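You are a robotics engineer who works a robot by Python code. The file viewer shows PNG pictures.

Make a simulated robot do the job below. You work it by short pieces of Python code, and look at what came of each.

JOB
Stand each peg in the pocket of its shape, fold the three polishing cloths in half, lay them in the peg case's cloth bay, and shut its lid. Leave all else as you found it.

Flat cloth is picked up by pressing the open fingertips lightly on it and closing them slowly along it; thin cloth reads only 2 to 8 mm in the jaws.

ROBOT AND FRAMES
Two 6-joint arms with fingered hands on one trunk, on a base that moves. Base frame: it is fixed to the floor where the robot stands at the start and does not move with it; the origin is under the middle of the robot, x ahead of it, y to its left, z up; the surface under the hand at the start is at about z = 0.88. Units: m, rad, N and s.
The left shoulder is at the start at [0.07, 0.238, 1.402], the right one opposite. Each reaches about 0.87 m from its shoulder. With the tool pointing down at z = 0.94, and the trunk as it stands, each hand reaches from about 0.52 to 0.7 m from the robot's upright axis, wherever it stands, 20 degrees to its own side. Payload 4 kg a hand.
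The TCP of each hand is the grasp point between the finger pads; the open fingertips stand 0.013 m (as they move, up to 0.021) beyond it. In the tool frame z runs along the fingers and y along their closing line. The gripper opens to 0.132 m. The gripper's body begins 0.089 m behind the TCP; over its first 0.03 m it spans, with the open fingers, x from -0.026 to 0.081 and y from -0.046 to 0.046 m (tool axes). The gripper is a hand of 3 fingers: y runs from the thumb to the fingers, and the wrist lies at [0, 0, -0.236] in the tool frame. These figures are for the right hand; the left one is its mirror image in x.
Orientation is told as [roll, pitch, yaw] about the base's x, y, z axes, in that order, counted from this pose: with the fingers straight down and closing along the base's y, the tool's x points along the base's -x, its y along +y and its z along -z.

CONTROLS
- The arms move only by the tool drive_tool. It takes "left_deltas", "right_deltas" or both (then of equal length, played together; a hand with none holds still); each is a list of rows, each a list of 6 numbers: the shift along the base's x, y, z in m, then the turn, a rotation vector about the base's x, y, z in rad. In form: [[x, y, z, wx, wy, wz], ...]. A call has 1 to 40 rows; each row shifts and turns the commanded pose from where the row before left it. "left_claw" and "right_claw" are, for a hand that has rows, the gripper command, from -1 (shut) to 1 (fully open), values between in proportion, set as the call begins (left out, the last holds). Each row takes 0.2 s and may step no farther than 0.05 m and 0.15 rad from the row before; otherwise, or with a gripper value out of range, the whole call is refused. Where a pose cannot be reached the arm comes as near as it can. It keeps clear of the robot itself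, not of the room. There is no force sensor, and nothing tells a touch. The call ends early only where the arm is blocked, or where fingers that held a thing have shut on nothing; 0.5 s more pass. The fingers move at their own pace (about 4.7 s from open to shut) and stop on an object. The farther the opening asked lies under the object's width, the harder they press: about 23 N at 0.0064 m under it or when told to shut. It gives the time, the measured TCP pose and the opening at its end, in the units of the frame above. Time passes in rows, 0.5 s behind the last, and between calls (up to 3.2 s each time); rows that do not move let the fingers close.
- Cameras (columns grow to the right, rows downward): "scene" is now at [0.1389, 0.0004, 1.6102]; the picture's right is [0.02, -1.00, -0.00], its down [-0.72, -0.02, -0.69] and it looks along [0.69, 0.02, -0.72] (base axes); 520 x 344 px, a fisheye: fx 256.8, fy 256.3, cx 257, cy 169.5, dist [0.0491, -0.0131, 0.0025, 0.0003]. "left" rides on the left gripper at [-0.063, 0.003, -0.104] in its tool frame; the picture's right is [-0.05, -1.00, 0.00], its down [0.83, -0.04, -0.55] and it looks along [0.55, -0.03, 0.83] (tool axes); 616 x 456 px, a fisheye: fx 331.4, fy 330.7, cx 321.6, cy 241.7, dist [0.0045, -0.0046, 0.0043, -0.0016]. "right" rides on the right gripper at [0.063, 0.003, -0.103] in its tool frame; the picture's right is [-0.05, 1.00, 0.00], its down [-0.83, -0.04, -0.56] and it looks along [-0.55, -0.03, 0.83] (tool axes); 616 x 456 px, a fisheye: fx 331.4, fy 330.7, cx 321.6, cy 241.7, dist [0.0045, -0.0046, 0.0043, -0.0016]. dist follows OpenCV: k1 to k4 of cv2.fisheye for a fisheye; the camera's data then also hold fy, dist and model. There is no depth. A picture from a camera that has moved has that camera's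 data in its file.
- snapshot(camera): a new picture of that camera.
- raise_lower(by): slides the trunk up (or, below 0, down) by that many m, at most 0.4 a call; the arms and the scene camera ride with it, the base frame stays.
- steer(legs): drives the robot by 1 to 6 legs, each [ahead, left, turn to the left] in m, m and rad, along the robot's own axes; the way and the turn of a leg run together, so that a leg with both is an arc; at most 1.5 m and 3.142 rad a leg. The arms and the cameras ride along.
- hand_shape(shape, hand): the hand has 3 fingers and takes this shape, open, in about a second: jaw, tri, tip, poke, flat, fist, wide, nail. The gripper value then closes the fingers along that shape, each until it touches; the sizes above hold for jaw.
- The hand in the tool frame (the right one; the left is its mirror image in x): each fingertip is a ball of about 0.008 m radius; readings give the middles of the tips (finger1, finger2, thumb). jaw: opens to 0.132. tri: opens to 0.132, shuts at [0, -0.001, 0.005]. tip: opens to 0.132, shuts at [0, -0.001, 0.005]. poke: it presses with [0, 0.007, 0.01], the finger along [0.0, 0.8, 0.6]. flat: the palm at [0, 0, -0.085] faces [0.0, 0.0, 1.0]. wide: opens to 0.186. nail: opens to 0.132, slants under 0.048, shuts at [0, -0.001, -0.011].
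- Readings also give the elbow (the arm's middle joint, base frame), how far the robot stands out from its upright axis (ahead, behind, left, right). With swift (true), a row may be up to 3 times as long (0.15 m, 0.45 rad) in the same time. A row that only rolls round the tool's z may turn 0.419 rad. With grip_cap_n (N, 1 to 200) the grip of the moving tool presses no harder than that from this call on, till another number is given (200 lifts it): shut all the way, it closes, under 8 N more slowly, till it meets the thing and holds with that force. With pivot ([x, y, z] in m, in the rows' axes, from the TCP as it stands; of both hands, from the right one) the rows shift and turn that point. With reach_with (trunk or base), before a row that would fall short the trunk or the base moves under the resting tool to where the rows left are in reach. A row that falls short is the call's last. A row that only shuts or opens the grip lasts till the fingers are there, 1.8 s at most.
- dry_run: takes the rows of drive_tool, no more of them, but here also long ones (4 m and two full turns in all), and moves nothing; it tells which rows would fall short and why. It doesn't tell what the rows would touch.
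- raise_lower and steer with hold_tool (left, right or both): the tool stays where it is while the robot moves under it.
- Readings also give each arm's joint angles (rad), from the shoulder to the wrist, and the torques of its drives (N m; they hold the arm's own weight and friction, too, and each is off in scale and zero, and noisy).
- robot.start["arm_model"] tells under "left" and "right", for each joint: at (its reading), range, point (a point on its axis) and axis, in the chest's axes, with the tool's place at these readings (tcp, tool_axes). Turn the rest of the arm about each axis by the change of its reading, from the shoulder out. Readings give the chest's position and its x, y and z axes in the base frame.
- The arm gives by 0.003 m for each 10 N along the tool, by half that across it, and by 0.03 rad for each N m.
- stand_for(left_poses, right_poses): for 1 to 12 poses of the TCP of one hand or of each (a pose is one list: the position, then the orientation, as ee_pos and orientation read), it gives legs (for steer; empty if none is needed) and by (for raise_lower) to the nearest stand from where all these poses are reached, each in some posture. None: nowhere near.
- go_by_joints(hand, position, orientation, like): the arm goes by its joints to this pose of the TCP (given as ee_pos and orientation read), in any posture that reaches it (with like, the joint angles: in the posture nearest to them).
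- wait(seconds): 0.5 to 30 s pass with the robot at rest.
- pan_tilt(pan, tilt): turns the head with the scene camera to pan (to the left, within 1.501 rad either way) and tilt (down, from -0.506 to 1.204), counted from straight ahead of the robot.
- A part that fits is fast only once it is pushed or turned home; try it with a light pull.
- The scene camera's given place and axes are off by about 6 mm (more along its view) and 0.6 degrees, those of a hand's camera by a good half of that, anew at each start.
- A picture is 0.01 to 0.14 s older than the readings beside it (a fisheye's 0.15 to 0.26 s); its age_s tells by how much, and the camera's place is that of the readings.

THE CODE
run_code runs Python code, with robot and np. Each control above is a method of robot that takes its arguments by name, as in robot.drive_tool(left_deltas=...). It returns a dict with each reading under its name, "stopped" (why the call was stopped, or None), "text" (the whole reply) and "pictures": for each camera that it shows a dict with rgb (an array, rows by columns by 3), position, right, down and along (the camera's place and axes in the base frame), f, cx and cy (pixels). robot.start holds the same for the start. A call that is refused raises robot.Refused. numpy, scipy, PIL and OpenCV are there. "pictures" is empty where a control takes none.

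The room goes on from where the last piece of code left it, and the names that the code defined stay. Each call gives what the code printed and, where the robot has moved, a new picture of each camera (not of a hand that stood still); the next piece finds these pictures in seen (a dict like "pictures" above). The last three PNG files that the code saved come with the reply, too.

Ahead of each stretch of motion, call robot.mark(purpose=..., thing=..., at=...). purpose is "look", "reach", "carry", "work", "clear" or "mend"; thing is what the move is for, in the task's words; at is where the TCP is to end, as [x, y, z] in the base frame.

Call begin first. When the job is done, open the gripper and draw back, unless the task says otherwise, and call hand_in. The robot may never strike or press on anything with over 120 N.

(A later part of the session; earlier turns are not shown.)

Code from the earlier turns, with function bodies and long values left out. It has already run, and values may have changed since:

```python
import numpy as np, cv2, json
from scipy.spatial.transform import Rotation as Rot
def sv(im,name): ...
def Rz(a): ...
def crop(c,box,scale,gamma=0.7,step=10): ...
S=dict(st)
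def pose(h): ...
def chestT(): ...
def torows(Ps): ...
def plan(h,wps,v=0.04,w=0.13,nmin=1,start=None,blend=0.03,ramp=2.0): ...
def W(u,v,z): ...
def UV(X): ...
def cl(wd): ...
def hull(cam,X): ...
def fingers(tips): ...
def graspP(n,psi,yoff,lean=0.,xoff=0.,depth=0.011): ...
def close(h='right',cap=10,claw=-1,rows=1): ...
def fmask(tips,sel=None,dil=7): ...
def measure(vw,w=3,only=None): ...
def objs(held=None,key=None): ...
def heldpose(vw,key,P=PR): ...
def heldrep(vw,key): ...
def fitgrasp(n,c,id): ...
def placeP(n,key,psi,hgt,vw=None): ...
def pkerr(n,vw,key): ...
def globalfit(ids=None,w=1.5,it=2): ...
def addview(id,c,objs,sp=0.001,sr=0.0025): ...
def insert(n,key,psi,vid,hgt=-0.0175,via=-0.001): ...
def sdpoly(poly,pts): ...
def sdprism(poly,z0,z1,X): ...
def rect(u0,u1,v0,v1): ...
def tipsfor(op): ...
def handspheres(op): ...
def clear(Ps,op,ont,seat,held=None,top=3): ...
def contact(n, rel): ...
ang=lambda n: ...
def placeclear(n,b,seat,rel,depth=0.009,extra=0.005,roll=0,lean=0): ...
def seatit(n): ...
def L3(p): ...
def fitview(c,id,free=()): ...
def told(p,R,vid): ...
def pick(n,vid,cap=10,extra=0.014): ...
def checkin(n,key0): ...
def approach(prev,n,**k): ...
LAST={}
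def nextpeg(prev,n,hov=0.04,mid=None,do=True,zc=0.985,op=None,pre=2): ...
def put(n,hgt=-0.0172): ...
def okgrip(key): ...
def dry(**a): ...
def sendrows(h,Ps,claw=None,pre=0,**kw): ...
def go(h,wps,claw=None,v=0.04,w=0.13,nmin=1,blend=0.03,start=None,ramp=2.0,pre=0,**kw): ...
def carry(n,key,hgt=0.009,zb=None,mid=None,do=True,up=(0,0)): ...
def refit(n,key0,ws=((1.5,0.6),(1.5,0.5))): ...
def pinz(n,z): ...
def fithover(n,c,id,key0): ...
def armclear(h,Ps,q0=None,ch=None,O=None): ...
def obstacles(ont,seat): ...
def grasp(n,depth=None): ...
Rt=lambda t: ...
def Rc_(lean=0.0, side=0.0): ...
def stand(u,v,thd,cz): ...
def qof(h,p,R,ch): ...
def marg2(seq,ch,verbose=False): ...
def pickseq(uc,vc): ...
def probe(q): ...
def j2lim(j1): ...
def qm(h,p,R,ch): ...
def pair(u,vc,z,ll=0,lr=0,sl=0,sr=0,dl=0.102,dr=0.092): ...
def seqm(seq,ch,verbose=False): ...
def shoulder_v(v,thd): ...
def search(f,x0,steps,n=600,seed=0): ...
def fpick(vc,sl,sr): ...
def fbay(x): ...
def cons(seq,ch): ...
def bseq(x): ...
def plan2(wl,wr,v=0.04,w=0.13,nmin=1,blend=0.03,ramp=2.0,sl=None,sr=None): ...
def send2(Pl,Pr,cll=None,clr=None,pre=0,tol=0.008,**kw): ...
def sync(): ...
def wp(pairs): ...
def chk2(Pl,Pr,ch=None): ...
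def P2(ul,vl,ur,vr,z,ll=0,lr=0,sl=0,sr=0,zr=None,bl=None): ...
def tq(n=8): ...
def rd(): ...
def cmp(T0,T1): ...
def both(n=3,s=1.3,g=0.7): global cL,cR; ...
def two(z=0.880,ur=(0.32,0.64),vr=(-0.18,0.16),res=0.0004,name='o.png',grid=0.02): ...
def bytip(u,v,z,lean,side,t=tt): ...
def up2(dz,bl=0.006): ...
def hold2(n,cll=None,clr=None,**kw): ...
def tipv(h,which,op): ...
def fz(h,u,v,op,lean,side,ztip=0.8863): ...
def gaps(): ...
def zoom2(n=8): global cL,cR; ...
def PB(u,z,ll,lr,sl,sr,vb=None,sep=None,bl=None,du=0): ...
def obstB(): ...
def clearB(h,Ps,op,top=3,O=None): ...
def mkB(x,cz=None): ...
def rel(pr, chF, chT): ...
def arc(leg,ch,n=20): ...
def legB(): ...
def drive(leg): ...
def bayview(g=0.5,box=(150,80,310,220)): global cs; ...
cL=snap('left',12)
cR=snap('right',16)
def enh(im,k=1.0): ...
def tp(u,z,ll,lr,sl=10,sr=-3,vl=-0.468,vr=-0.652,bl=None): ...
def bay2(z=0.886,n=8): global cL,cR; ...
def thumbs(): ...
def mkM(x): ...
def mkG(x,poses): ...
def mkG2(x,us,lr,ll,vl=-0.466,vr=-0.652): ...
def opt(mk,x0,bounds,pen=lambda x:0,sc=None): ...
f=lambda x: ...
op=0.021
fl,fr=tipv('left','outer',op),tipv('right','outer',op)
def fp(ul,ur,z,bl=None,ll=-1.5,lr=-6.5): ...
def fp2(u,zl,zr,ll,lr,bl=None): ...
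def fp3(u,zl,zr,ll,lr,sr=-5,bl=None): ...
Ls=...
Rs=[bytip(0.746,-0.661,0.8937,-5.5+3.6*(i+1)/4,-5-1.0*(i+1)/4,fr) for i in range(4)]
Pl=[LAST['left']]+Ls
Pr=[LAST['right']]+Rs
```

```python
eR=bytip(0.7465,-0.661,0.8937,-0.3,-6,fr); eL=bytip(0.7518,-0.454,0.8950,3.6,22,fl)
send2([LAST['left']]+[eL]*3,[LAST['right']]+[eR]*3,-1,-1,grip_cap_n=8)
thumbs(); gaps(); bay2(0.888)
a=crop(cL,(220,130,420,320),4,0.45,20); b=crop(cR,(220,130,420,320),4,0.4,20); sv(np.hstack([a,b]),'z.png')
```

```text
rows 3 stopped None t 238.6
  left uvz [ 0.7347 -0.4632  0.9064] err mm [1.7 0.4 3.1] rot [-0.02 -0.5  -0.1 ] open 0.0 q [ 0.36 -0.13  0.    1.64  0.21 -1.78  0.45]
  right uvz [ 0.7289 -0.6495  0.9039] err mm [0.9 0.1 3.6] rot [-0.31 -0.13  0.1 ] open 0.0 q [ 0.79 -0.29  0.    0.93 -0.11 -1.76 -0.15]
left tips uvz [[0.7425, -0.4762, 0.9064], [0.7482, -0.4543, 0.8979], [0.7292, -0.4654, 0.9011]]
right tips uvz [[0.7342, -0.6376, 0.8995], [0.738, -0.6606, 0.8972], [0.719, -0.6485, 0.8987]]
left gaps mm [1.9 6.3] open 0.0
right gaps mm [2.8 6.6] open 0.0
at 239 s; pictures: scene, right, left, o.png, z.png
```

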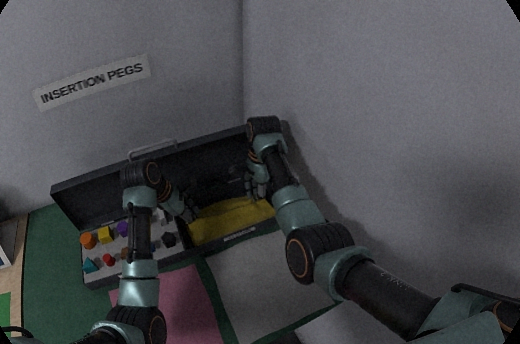

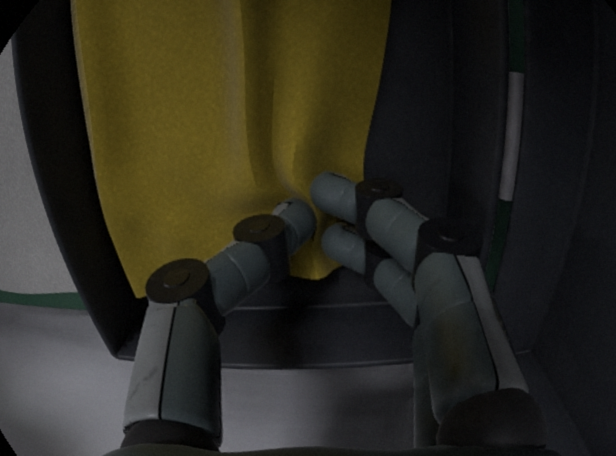

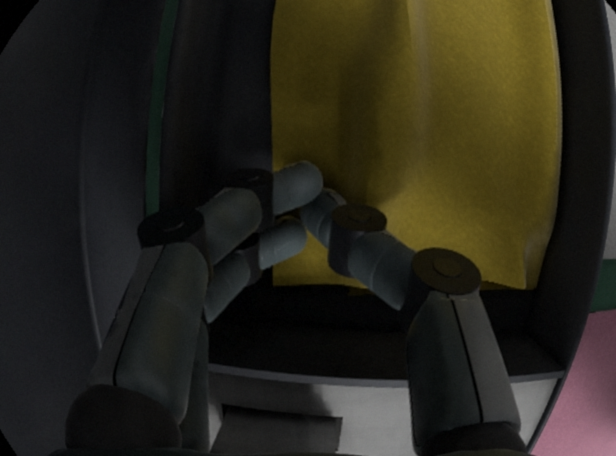

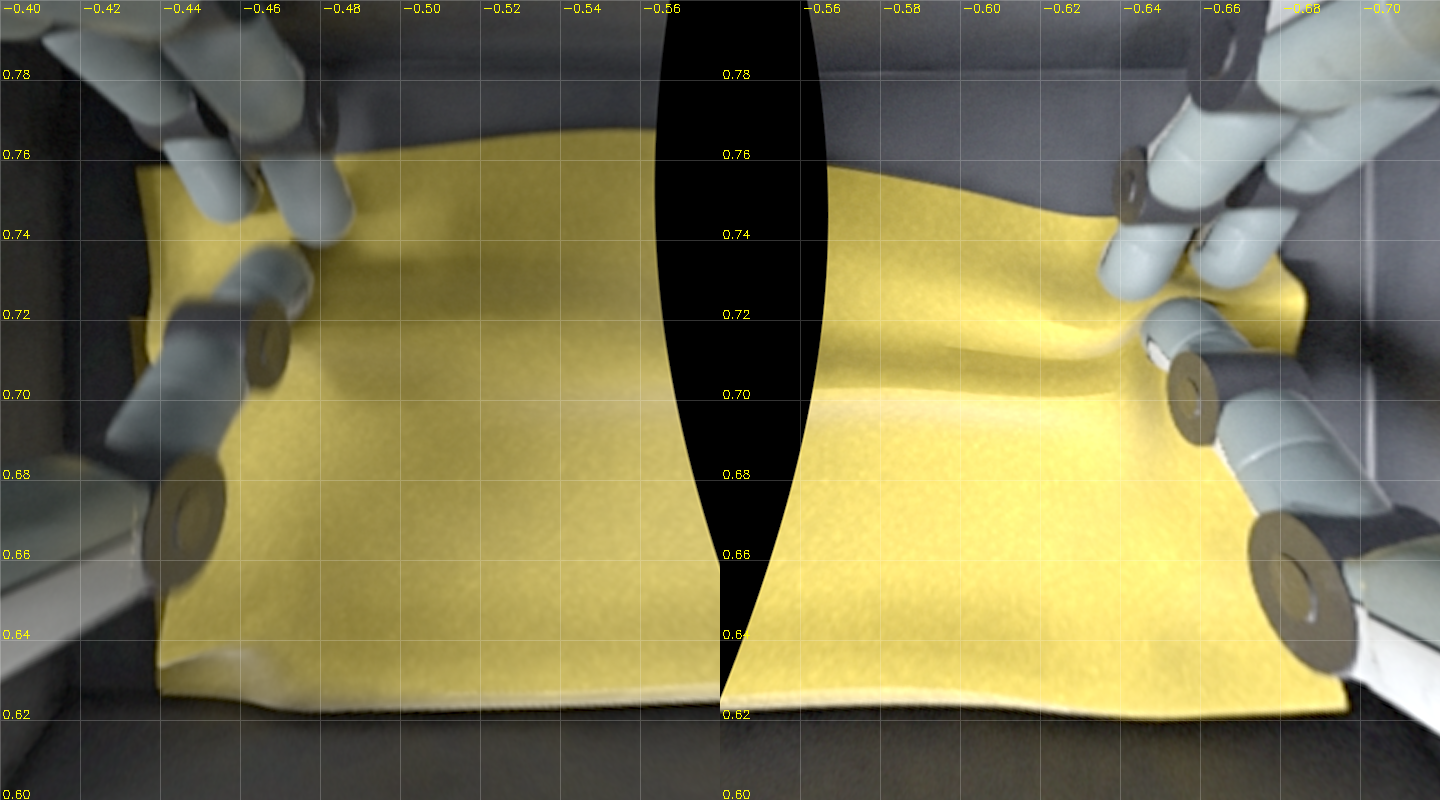

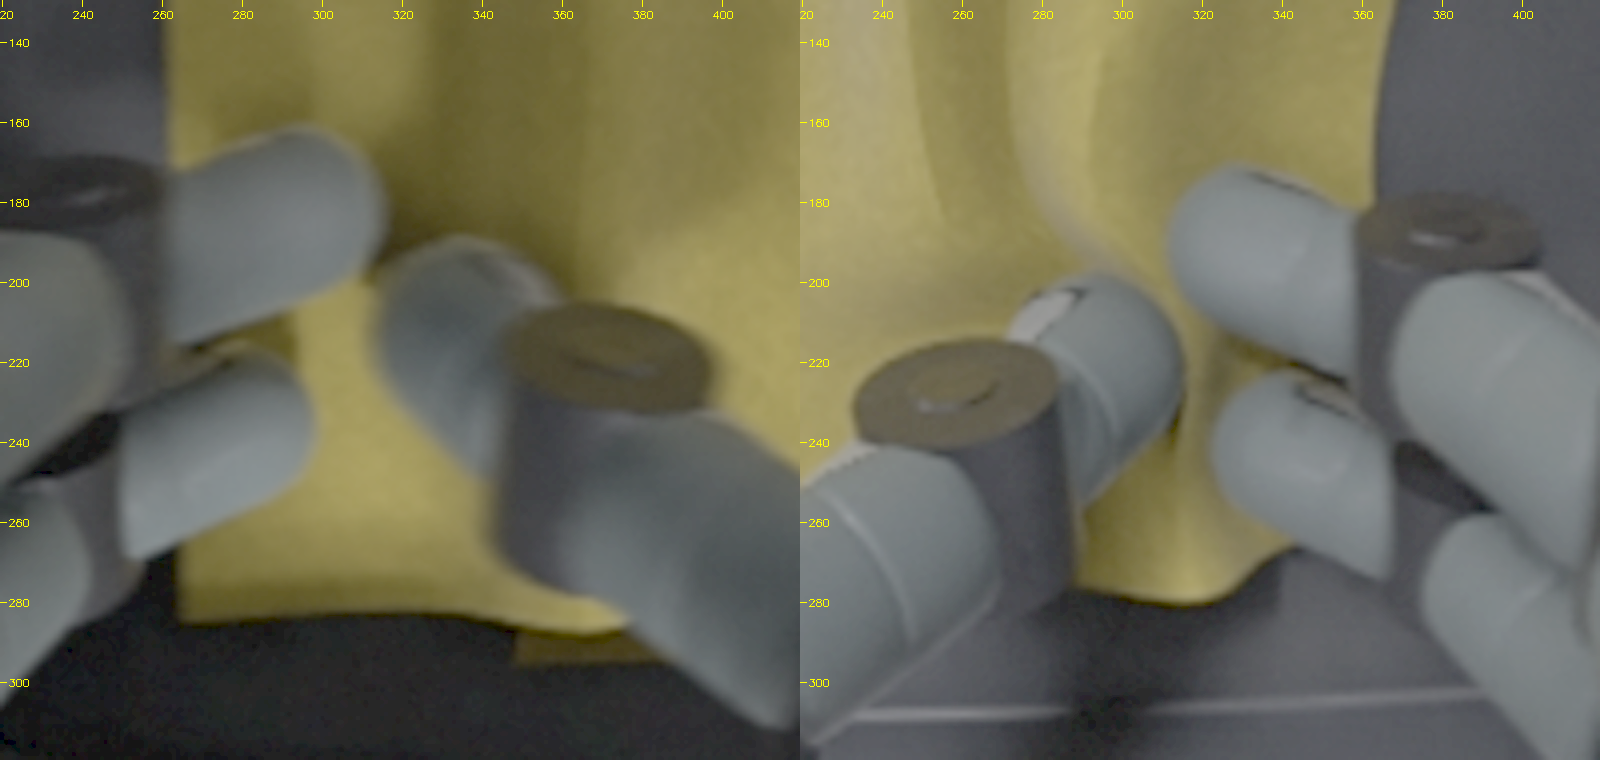

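```python
f0=tipv('left','outer',0.0)
Lw=[bytip(0.742,-0.454,0.906,2,23,f0)+(0.003,),bytip(0.712,-0.455,0.907,-3,27,f0)+(0.003,),bytip(0.711,-0.455,0.8975,-3,27,f0)+(0.001,),bytip(0.696,-0.455,0.8975,-4,29,f0)]
Pl=plan('left',Lw,v=0.011,w=0.07,start=LAST['left'],ramp=1.0)
Pl=Pl+[Pl[-1]]+[bytip(0.698,-0.455,0.906,-4,29,f0),bytip(0.705,-0.455,0.912,-3,27,f0)]
eR=(LAST['right'][0]+[0,0,0.014],LAST['right'][1])
Pr=[LAST['right'],(LAST['right'][0]+[0,0,0.007],LAST['right'][1])]+[eR]*(len(Pl)-2)
chk2(Pl,Pr); print(clearB('left',Pl,0.0,3),clearB('right',Pr,0.021,3))
print(np.round([UV(p+R@f0)[[0,2]] for p,R in Pl],3).tolist())
send2(Pl,Pr,None,cl(0.021),grip_cap_n=7); thumbs(); bay2(0.888); both(4,1.3,0.45)
```

```text
left rows 10 ok True margin 0.12 j7 0.45..0.50 maxstep 0.06 end [ 0.33 -0.1   0.    1.7   0.38 -1.89  0.5 ]
   j2 margin 0.054  j6 min -1.89  j4 min 1.61
right rows 10 ok True margin 0.11 j7 -0.15..-0.15 maxstep 0.02 end [ 0.81 -0.29  0.    0.93 -0.09 -1.78 -0.15]
   j2 margin 0.022  j6 min -1.78  j4 min 0.89
[('floor', 5.0), ('back', 10.4), ('board', 15.4)] [('floor', 4.3), ('back', 8.2), ('room', 17.7)]
[[0.741, 0.894], [0.742, 0.9], [0.736, 0.906], [0.726, 0.907], [0.716, 0.907], [0.711, 0.899], [0.702, 0.897], [0.696, 0.898], [0.696, 0.898], [0.698, 0.906], [0.705, 0.912]]
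rows 10 stopped None t 241.6
  left uvz [ 0.6975 -0.4628  0.9233] err mm [0.2 0.3 0.8] rot [ 0.11  0.11 -0.23] open 0.0 q [ 0.32 -0.1   0.    1.72  0.39 -1.9   0.5 ]
  right uvz [ 0.7278 -0.6501  0.914 ] err mm [-0.2 -0.5 -0.3] rot [-0.25  0.17  0.13] open 0.0198 q [ 0.79 -0.3   0.    0.96 -0.11 -1.79 -0.15]
left tips uvz [[0.6998, -0.4763, 0.9237], [0.7025, -0.4549, 0.9129], [0.6944, -0.4643, 0.919]]
right tips uvz [[0.7459, -0.6376, 0.9092], [0.7458, -0.6616, 0.9075], [0.7088, -0.6491, 0.91]]
at 243 s; pictures: scene, right, left, o.png, h.png
```

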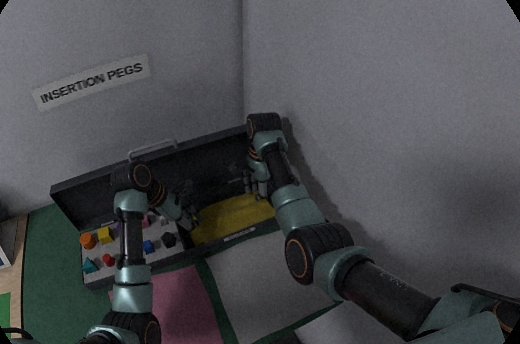

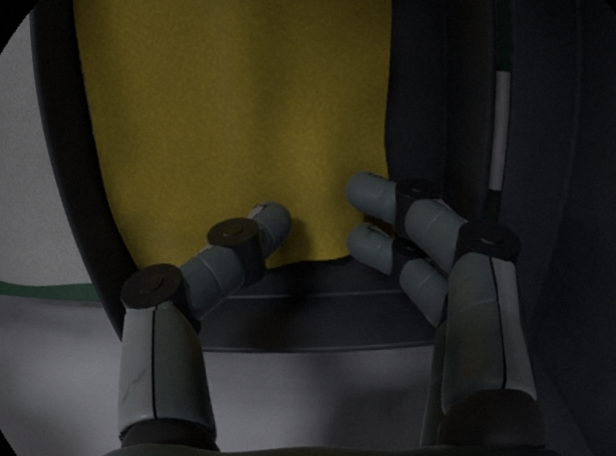

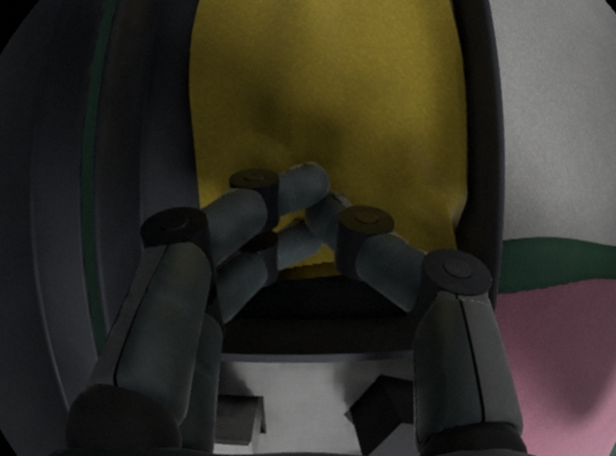

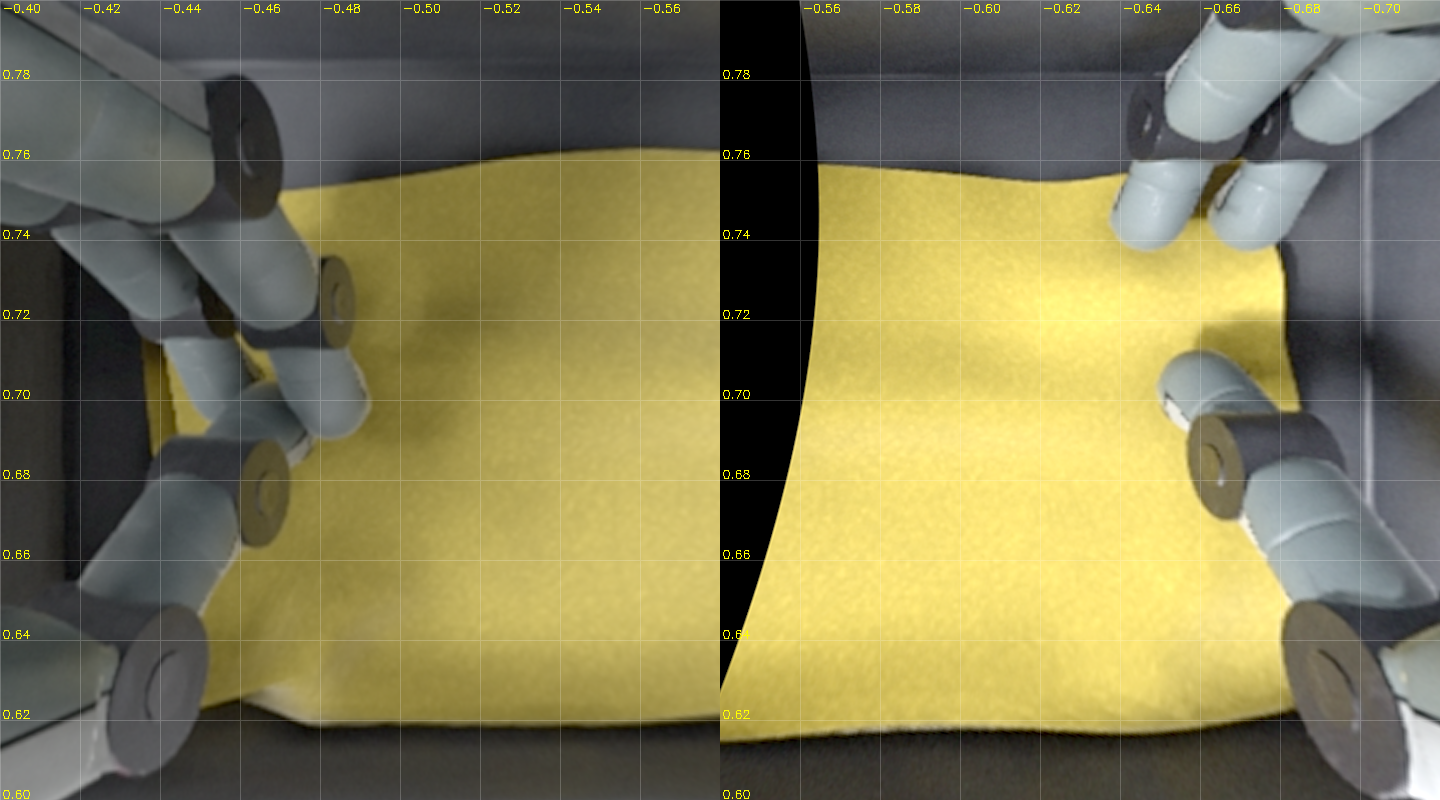

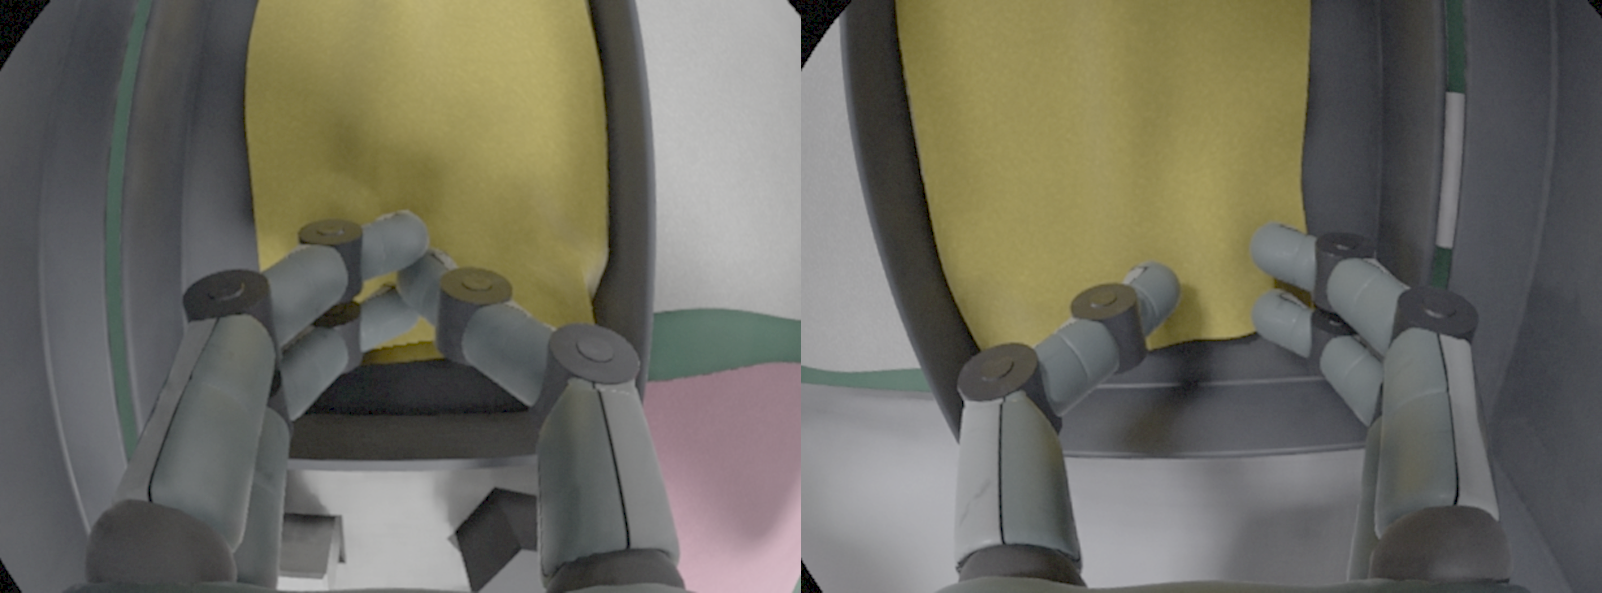

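```python
from scipy.optimize import brentq
def Rroll(lean,side,rho): return Rc_(lean,side)@Rz(np.radians(rho))
def hdiff(h,R,op): return (R@(tipv(h,'thumb',op)-tipv(h,'outer',op)))[2]
def rho_for(op,d,lean=0,side=21): return brentq(lambda r:hdiff('left',Rroll(lean,side,r),op)-d,-45,45)
for o in(0.033,0.02,0.008): print(o,rho_for(o,0.0022),hdiff('right',Rc_(0,-6),o))
def midpose(h,u,v,zf,R,op):
    # u,v: middle between thumb and outer finger; zf: height of the outer finger's middle
    t,f=R@tipv(h,'thumb',op),R@tipv(h,'outer',op); p=W(u,v,0)-(t+f)/2; p[2]=zf-f[2]; return (p,R)
oL,oR=0.033,0.035
RL=Rroll(0,21,rho_for(oL,0.0022)); RR=Rc_(-0.2,-6)
def gp(z_l,z_r,bl=None):
    d={'left':midpose('left',0.719,-0.460,z_l,RL,oL),'right':midpose('right',0.7268,-0.654,z_r,RR,oR)}
    if bl is not None: d['bl']=bl
    return d
Pl,Pr=plan2(*wp([gp(0.913,0.910,0.004),gp(0.8946,0.8937)]),v=0.007,w=0.06,ramp=1.0); chk2(Pl,Pr)
print(clearB('left',Pl,oL,3),clearB('right',Pr,oR,3))
print(robot.dry_run(left_deltas=torows(Pl),right_deltas=torows(Pr))['text'][:200])
```

```text
0.033 10.427422195499764 0.0025472200231905964
0.02 13.911568794877864 0.002547220023190597
0.008 19.94494049584194 0.002547220023190597
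left rows 7 ok True margin 0.12 j7 0.27..0.50 maxstep 0.06 end [ 0.37 -0.15  0.    1.61  0.21 -1.84  0.27]
   j2 margin 0.040  j6 min -1.89  j4 min 1.61
right rows 7 ok True margin 0.11 j7 -0.15..-0.15 maxstep 0.02 end [ 0.79 -0.29  0.    0.92 -0.1  -1.74 -0.15]
   j2 margin 0.015  j6 min -1.79  j4 min 0.92
[('floor', 5.2), ('back', 13.2), ('board', 22.9)] [('floor', 4.3), ('back', 5.6), ('room', 17.7)]
every row is in reach
left fingertips at the last pose, as now bent (base frame): [[0.801, -0.325, 0.903], [0.801, -0.303, 0.894], [0.792, -0.314, 0.899]]
right fingertips at the last pose, as now ben
at 245 s; pictures: scene
```

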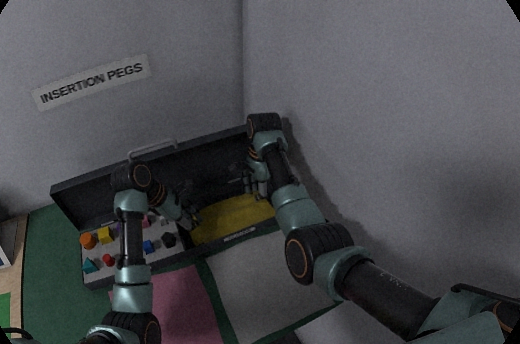

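```python
Pl,Pr=plan2(*wp([gp(0.913,0.910,0.004),gp(0.8946,0.8937)]),v=0.006,w=0.05,ramp=1.0)
send2(Pl,Pr,cl(oL),cl(oR),pre=1); thumbs(); bay2(0.888)
```

```text
rows 10 stopped None t 250.3
  left uvz [ 0.7189 -0.4639  0.9053] err mm [0.5 0.1 3.1] rot [-0.27 -0.41  0.12] open 0.0337 q [ 0.36 -0.14  0.    1.63  0.22 -1.84  0.27]
  right uvz [ 0.727  -0.6486  0.9032] err mm [-0.3 -0.1  2.9] rot [-0.2  -0.07  0.1 ] open 0.034 q [ 0.78 -0.29  0.    0.94 -0.11 -1.76 -0.15]
left tips uvz [[0.7406, -0.4804, 0.9069], [0.7443, -0.4592, 0.8994], [0.6938, -0.461, 0.8995]]
right tips uvz [[0.7513, -0.6367, 0.8985], [0.7519, -0.66, 0.897], [0.701, -0.6485, 0.8995]]
at 250 s; pictures: scene, right, left, o.png
```

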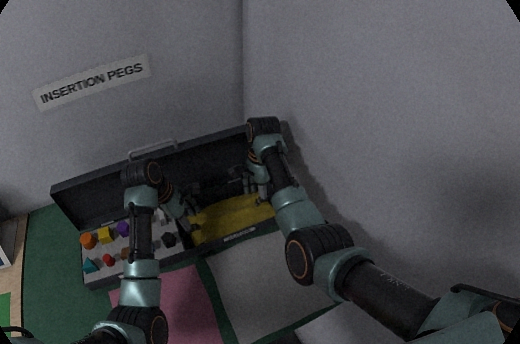

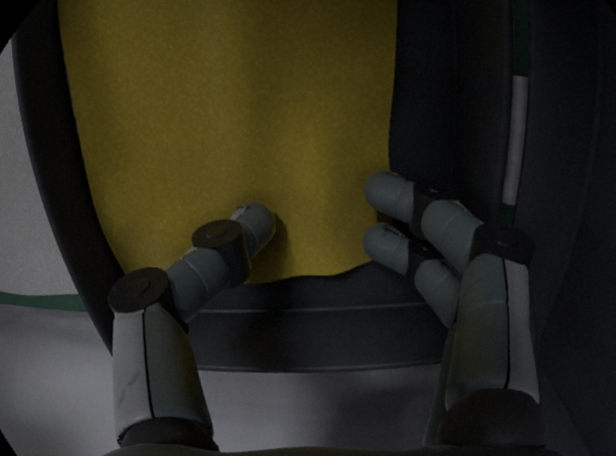

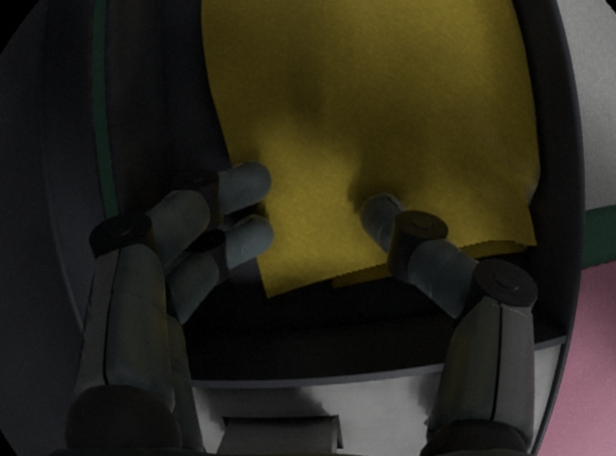

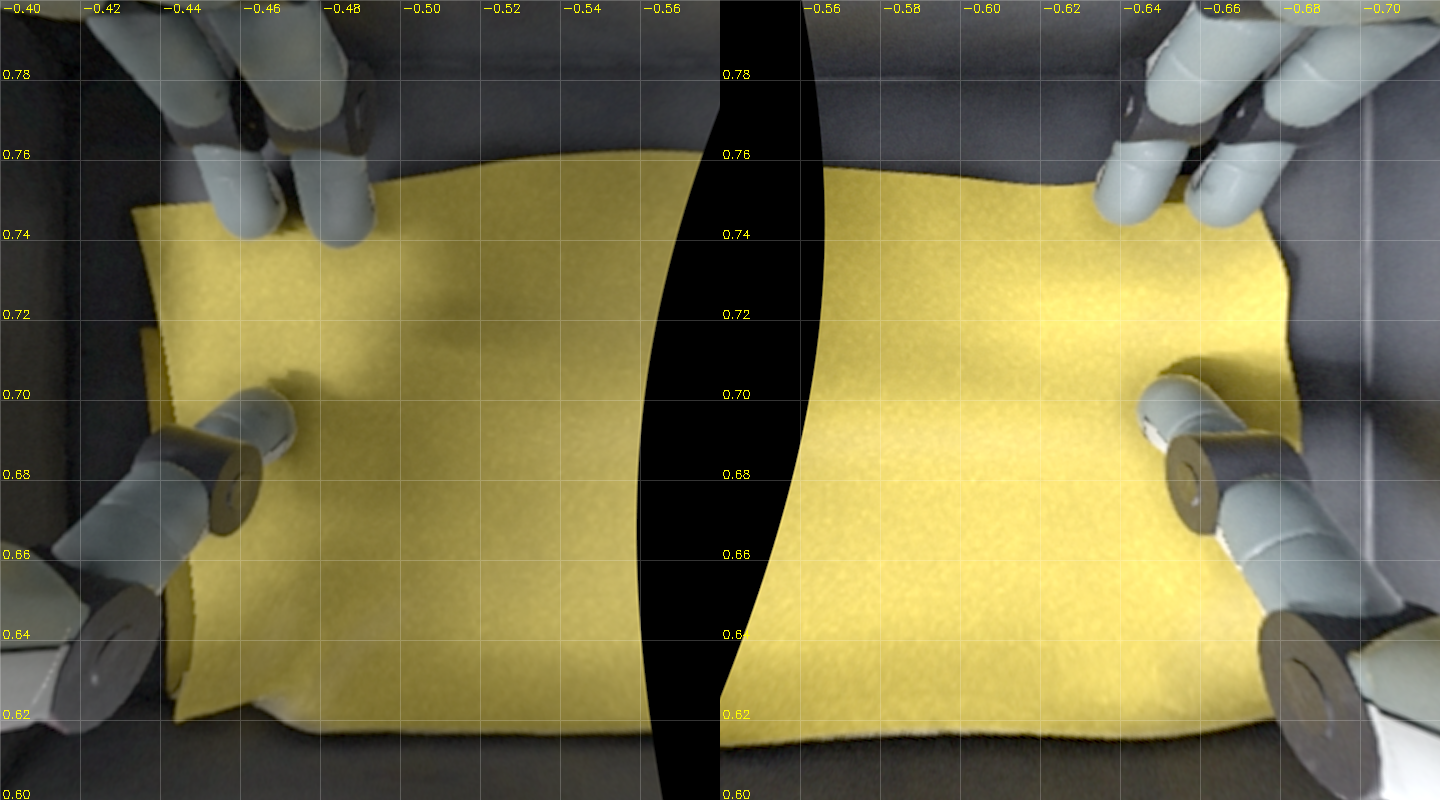

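```python
RL=Rroll(-0.3,21,0.0); print(hdiff('left',RL,oL))
tl=tipv('left','thumb',oL)
def thp(u,v,z,R): return (W(u,v,z)-R@tl,R)
Rm=Rroll(0,21,5)
Ls=[thp(0.694,-0.461,0.906,LAST['left'][1]),thp(0.699,-0.464,0.910,Rm),thp(0.7045,-0.466,0.908,RL),thp(0.7045,-0.466,0.902,RL),thp(0.7045,-0.466,0.8972,RL)]
Pl=[LAST['left']]+Ls; Pr=[LAST['right']]*6; chk2(Pl,Pr); print(clearB('left',Pl,oL,3))
send2(Pl,Pr); thumbs(); bay2(0.888)
```

```text
0.005758462979856656
left rows 5 ok True margin 0.15 j7 0.27..0.46 maxstep 0.10 end [ 0.41 -0.13  0.    1.55  0.23 -1.82  0.45]
   j2 margin 0.045  j6 min -1.86  j4 min 1.55
right rows 5 ok True margin 0.12 j7 -0.15..-0.15 maxstep 0.00 end [ 0.8  -0.29  0.    0.9  -0.09 -1.74 -0.15]
   j2 margin 0.022  j6 min -1.74  j4 min 0.90
[('floor', 2.1), ('back', 2.4), ('lidtop', 18.0)]
rows 5 stopped None t 251.7
  left uvz [ 0.7302 -0.4643  0.9061] err mm [0.2 0.3 5.3] rot [ 0.24 -0.73  0.17] open 0.0337 q [ 0.39 -0.13  0.    1.58  0.22 -1.83  0.45]
  right uvz [ 0.7267 -0.6486  0.9034] err mm [-0.6 -0.   3.1] rot [-0.3  -0.15  0.09] open 0.0347 q [ 0.78 -0.3   0.    0.94 -0.11 -1.76 -0.15]
left tips uvz [[0.7544, -0.477, 0.9061], [0.753, -0.4551, 0.8978], [0.7047, -0.4657, 0.9019]]
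right tips uvz [[0.751, -0.6367, 0.8987], [0.7526, -0.66, 0.8978], [0.7, -0.6485, 0.8988]]
at 252 s; pictures: scene, left, o.png
```

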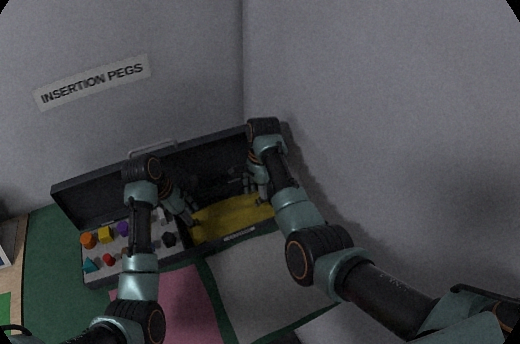

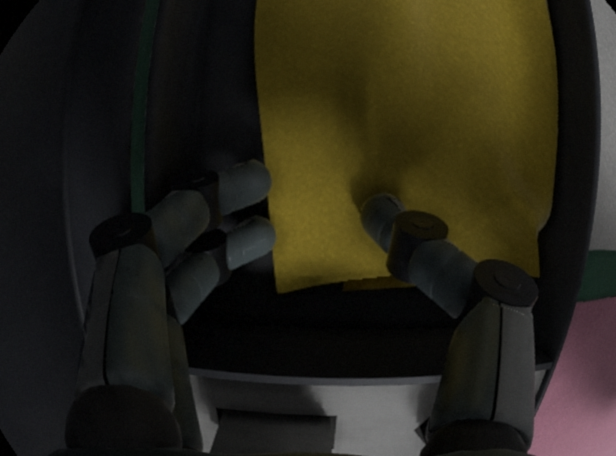

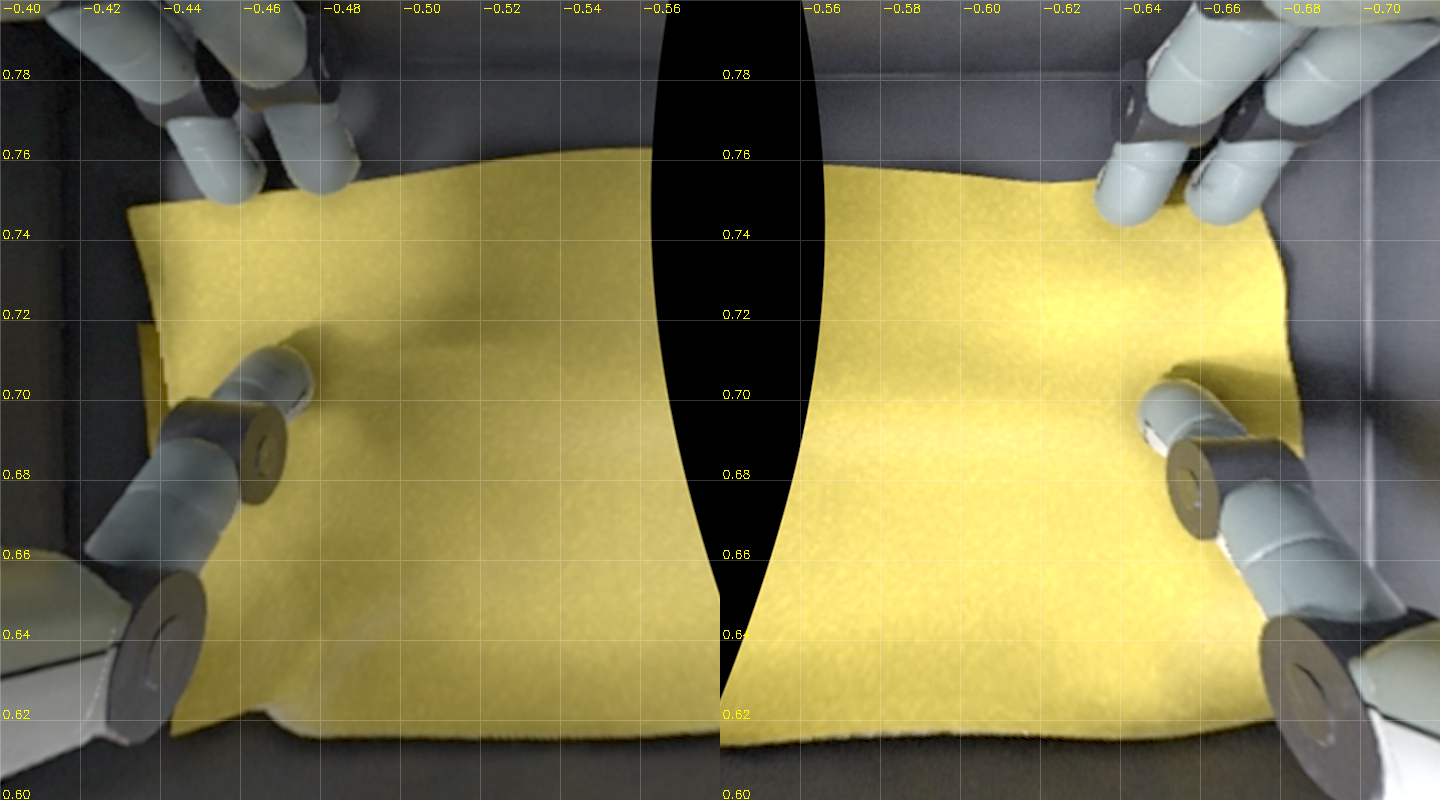

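```python
import inspect
names=['upd','pose','show','sync','cl','Rc_','Rroll','Rh','P2','PB','up2','wp','plan2','chk2','send2','hold2','bytip','tipv','midpose','hdiff','rho_for','thumbs','gaps','drive','leg_to','legB','stand','rel','arc','seqm','cons','opt','simq','clearB','both','two','bay2','bayview','zoom2','snap','crop','sv','dortho','corr','hit','go','plan','sendrows']
bayview(); zoom2(); thumbs()
```

```text
left tips uvz [[0.7544, -0.477, 0.9061], [0.753, -0.4551, 0.8978], [0.7047, -0.4657, 0.9019]]
right tips uvz [[0.751, -0.6367, 0.8987], [0.7526, -0.66, 0.8978], [0.7, -0.6485, 0.8988]]
at 252 s; pictures: h.png, s.png, z.png
```

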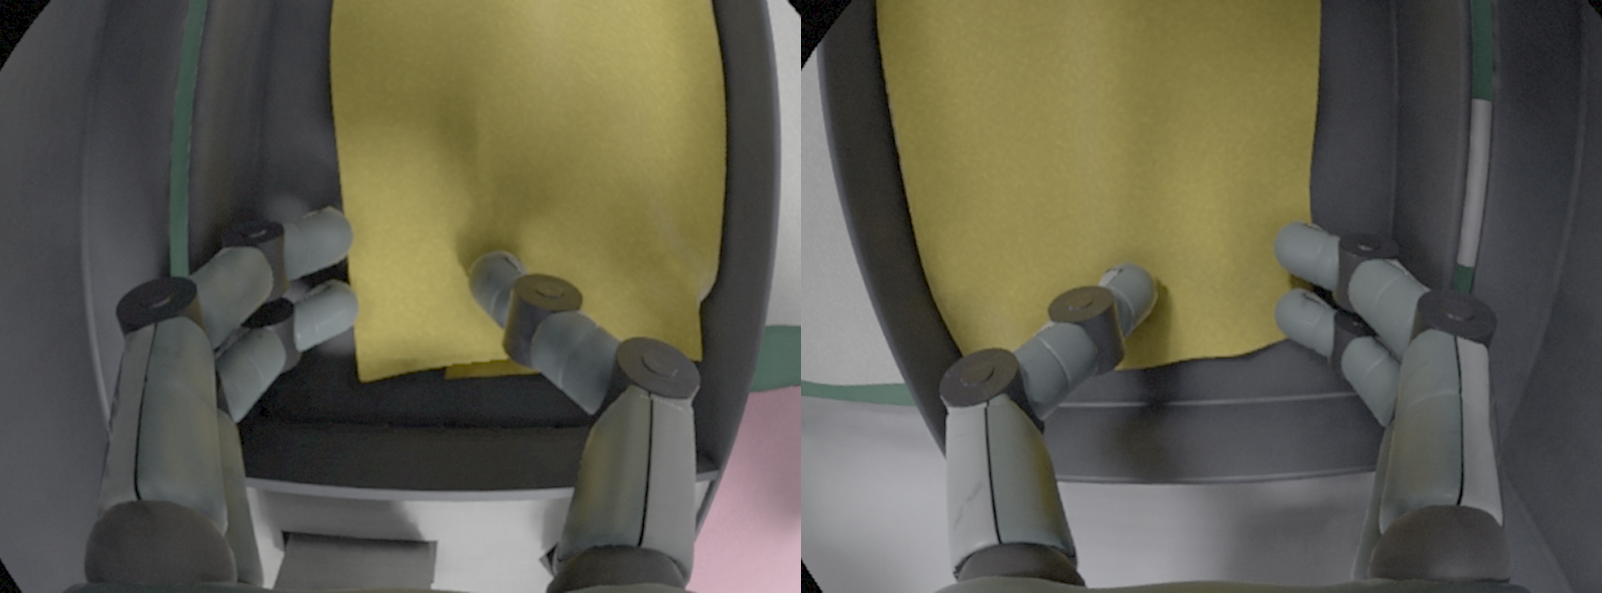

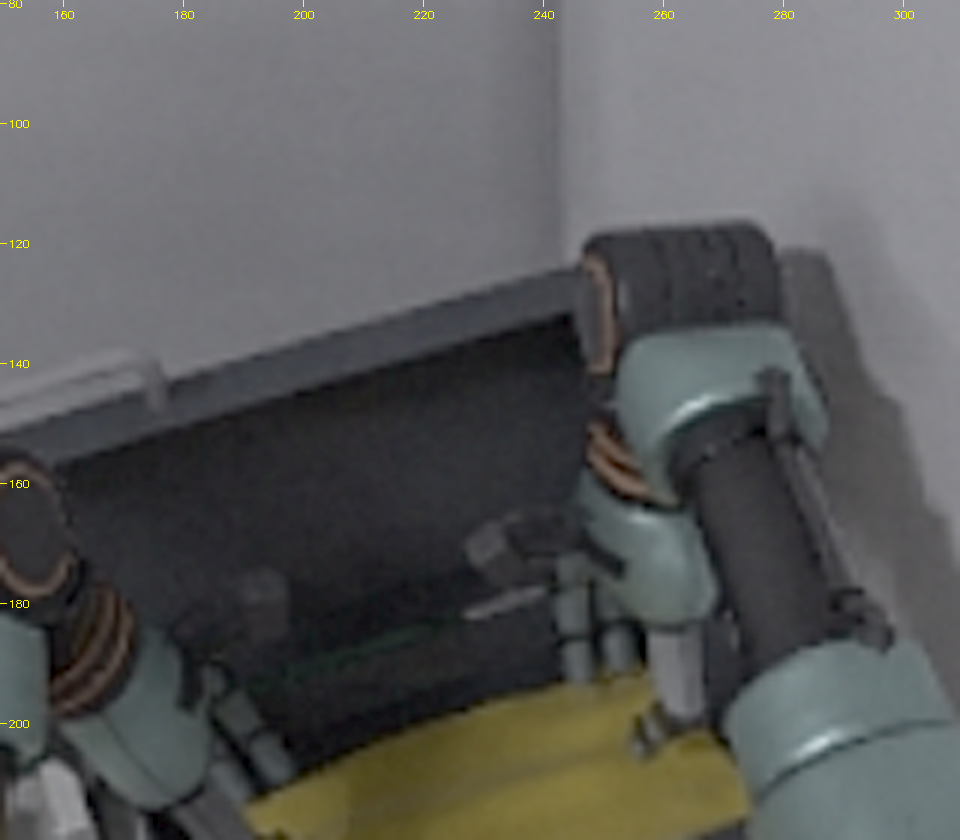

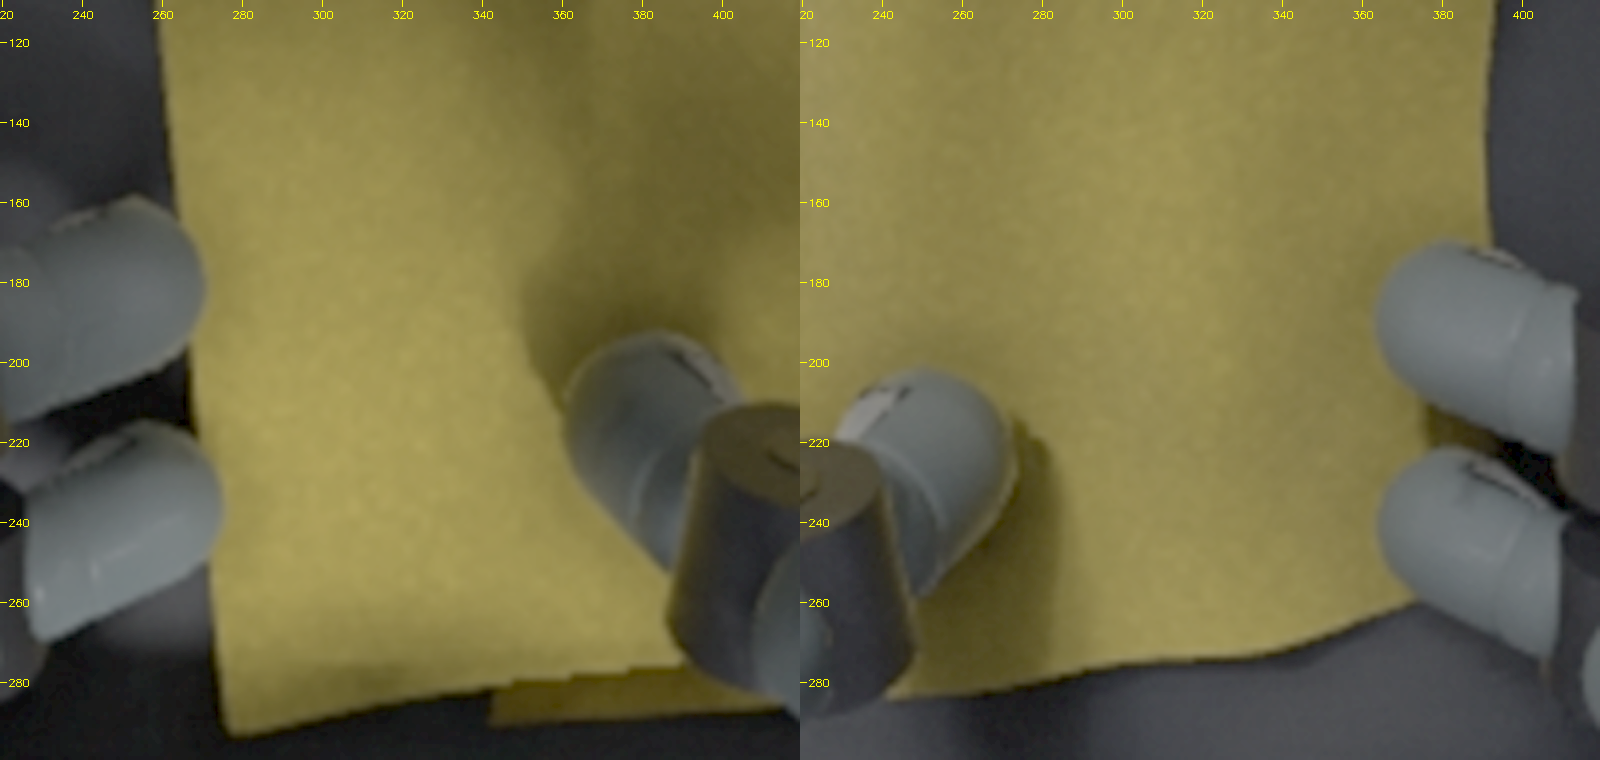

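```python
for h in('left','right'):
    p,R=LAST[h]; print(h,'cmd',np.round(UV(p),4),[ (w,np.round(UV(p+R@tipv(h,w,0.034)),4).tolist()) for w in('thumb','outer','inner')])
    p,R=pose(h); print(h,'act',np.round(UV(p),4),[ (w,np.round(UV(p+R@tipv(h,w,0.034)),4).tolist()) for w in('thumb','outer','inner')])
    print('  rel rot to Rc_(0,21)',np.round(np.degrees(Rot.from_matrix(Rc_(0,21).T@LAST[h][1]).as_rotvec()),2),np.round(np.degrees(Rot.from_matrix(LAST[h][1].T@R).as_rotvec()),2))
    print(S[h+'_fingertips'],S[h+'_opening'])
for op in(0.034,0.022,0.012,0.004):
    print(op,[round(rho_for(op,d),1) for d in(0.002,0.0015,0.001)])
print([k for k in S.keys()])
```

```text
left cmd [ 0.73   -0.4646  0.9008] [('thumb', [0.704, -0.466, 0.8972]), ('outer', [0.755, -0.4554, 0.8914]), ('inner', [0.755, -0.4778, 0.9])]
left act [ 0.7302 -0.4643  0.9061] [('thumb', [0.7043, -0.4658, 0.9021]), ('outer', [0.7553, -0.455, 0.8971]), ('inner', [0.7552, -0.4774, 0.9056])]
  rel rot to Rc_(0,21) [ 0.3 -0.  -0. ] [-0.77  0.09  0.12]
[[-0.0118, 0.0242, 0.0047], [0.0116, 0.0227, 0.0047], [0.0002, -0.0256, 0.0042]] 0.0337
right cmd [ 0.7273 -0.6485  0.9003] [('thumb', [0.7013, -0.6481, 0.8964]), ('outer', [0.7523, -0.6599, 0.8937]), ('inner', [0.7523, -0.636, 0.8962])]
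right act [ 0.7267 -0.6486  0.9034] [('thumb', [0.7007, -0.6482, 0.8995]), ('outer', [0.7517, -0.6599, 0.8969]), ('inner', [0.7517, -0.6361, 0.8993])]
  rel rot to Rc_(0,21) [ 0.2  27.   -0.05] [-0.07 -0.33 -0.1 ]
[[0.0113, 0.0243, 0.0058], [-0.012, 0.0259, 0.0044], [-0.0003, -0.0267, 0.0046]] 0.0347
0.034 [10.8, 12.4, 13.9]
0.022 [14.0, 16.0, 17.9]
0.012 [18.5, 21.0, 23.6]
0.004 [24.5, 27.9, 31.2]
['stopped', 'text', 't', 'left_ee_pos', 'left_orientation', 'left_opening', 'left_shape', 'left_fingertips', 'left_joint angles', 'left_joint torques', 'left_elbow', 'right_ee_pos', 'right_orientation', 'right_opening', 'right_shape', 'right_fingertips', 'right_joint angles', 'right_joint torques', 'right_elbow', 'trunk travel left (down, up)', 'robot x, y, heading', 'stands out', 'chest position', 'chest axes', 'head pan, tilt', 'pictures', 'arm_model', "left joints allow a turn about the tool's z of", 'taken', "right joints allow a turn about the tool's z of", 'right hand out of reach, approached as far as the arm can']
at 252 s; pictures: none, as the robot has not moved
```

```python
def lean_for(op,d,side,rho=0,h='left'): return brentq(lambda l:hdiff(h,Rroll(l,side,rho),op)-d,-30,30)
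chS=chestT()
for rho in (0,4,8):
  for op,d in((0.034,0.002),(0.022,0.0018),(0.012,0.0018),(0.004,0.002)):
    l=lean_for(op,d,21,rho); P=midpose('left',0.7295,-0.4604,0.8945,Rroll(l,21,rho),op)
    print(rho,op,'lean %.1f'%l,np.round(UV(P[0]),4),np.round(cons([{'left':P,'right':LAST['right']}],chS)[:3],3),clearB('left',[P],op))
print(np.round(cons([LAST],chS),3))
```

```text
0 0.034 lean 4.2 [ 0.7297 -0.4643  0.902 ] [0.033 0.119 0.611] [('floor', 5.1), ('back', 5.8), ('board', 19.6)]
0 0.022 lean 5.8 [ 0.7295 -0.4643  0.9019] [0.02  0.129 0.632] [('floor', 5.1), ('back', 9.8), ('board', 19.6)]
0 0.012 lean 7.9 [ 0.7294 -0.4643  0.9019] [0.003 0.142 0.657] [('floor', 5.1), ('back', 13.7), ('board', 19.6)]
0 0.004 lean 10.3 [ 0.7292 -0.4643  0.902 ] [-0.019  0.158  0.686] [('floor', 5.1), ('back', 17.5), ('board', 19.7)]
4 0.034 lean 2.6 [ 0.7294 -0.4644  0.902 ] [0.045 0.11  0.591] [('back', 4.5), ('floor', 5.1), ('board', 22.6)]
4 0.022 lean 4.2 [ 0.7292 -0.4644  0.9019] [0.033 0.119 0.612] [('floor', 5.1), ('back', 8.5), ('board', 22.3)]
4 0.012 lean 6.1 [ 0.7291 -0.4644  0.9019] [0.017 0.131 0.637] [('floor', 5.1), ('back', 12.3), ('board', 22.2)]
4 0.004 lean 8.4 [ 0.7289 -0.4644  0.902 ] [-0.003  0.145  0.665] [('floor', 5.1), ('back', 15.9), ('board', 22.1)]
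8 0.034 lean 1.1 [ 0.7291 -0.4643  0.902 ] [0.056 0.101 0.571] [('back', 3.5), ('floor', 5.1), ('lidtop', 24.6)]
8 0.022 lean 2.6 [ 0.7289 -0.4644  0.9019] [0.044 0.11  0.592] [('floor', 5.1), ('back', 7.4), ('board', 25.1)]
8 0.012 lean 4.5 [ 0.7288 -0.4644  0.9019] [0.03  0.12  0.617] [('floor', 5.1), ('back', 11.1), ('board', 24.8)]
8 0.004 lean 6.6 [ 0.7286 -0.4644  0.9019] [0.012 0.133 0.644] [('floor', 5.1), ('back', 14.6), ('board', 24.6)]
[0.069 0.096 0.547 0.023 0.136 0.139]
at 252 s; pictures: none, as the robot has not moved
```

```python
robot.mark(purpose='mend',thing='yellow polishing cloth (pinch its top layer to lay it again evenly)',at=[float(x) for x in LAST['left'][0]])
P=midpose('left',0.7294,-0.4604,0.8942,Rroll(2.8,21,4),0.034)
Pl,Pr=plan2([P],[LAST['right']],nmin=2)
send2(Pl,Pr,grip_cap_n=7); thumbs()
zoom2()
```

```text
rows 2 stopped None t 252.6
  left uvz [ 0.7295 -0.4639  0.9054] err mm [0.2 0.5 3.8] rot [-0.13 -0.26  0.29] open 0.0333 q [ 0.36 -0.15  0.    1.63  0.18 -1.8   0.38]
  right uvz [ 0.7273 -0.6486  0.9032] err mm [ 0.  -0.1  2.9] rot [-0.3  -0.15  0.09] open 0.034 q [ 0.78 -0.3   0.    0.94 -0.11 -1.76 -0.15]
left tips uvz [[0.7531, -0.4776, 0.907], [0.7557, -0.4555, 0.8985], [0.7045, -0.4645, 0.899]]
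right tips uvz [[0.7516, -0.6367, 0.8985], [0.7525, -0.6595, 0.8968], [0.7011, -0.6482, 0.8992]]
at 253 s; pictures: scene, left, z.png
```

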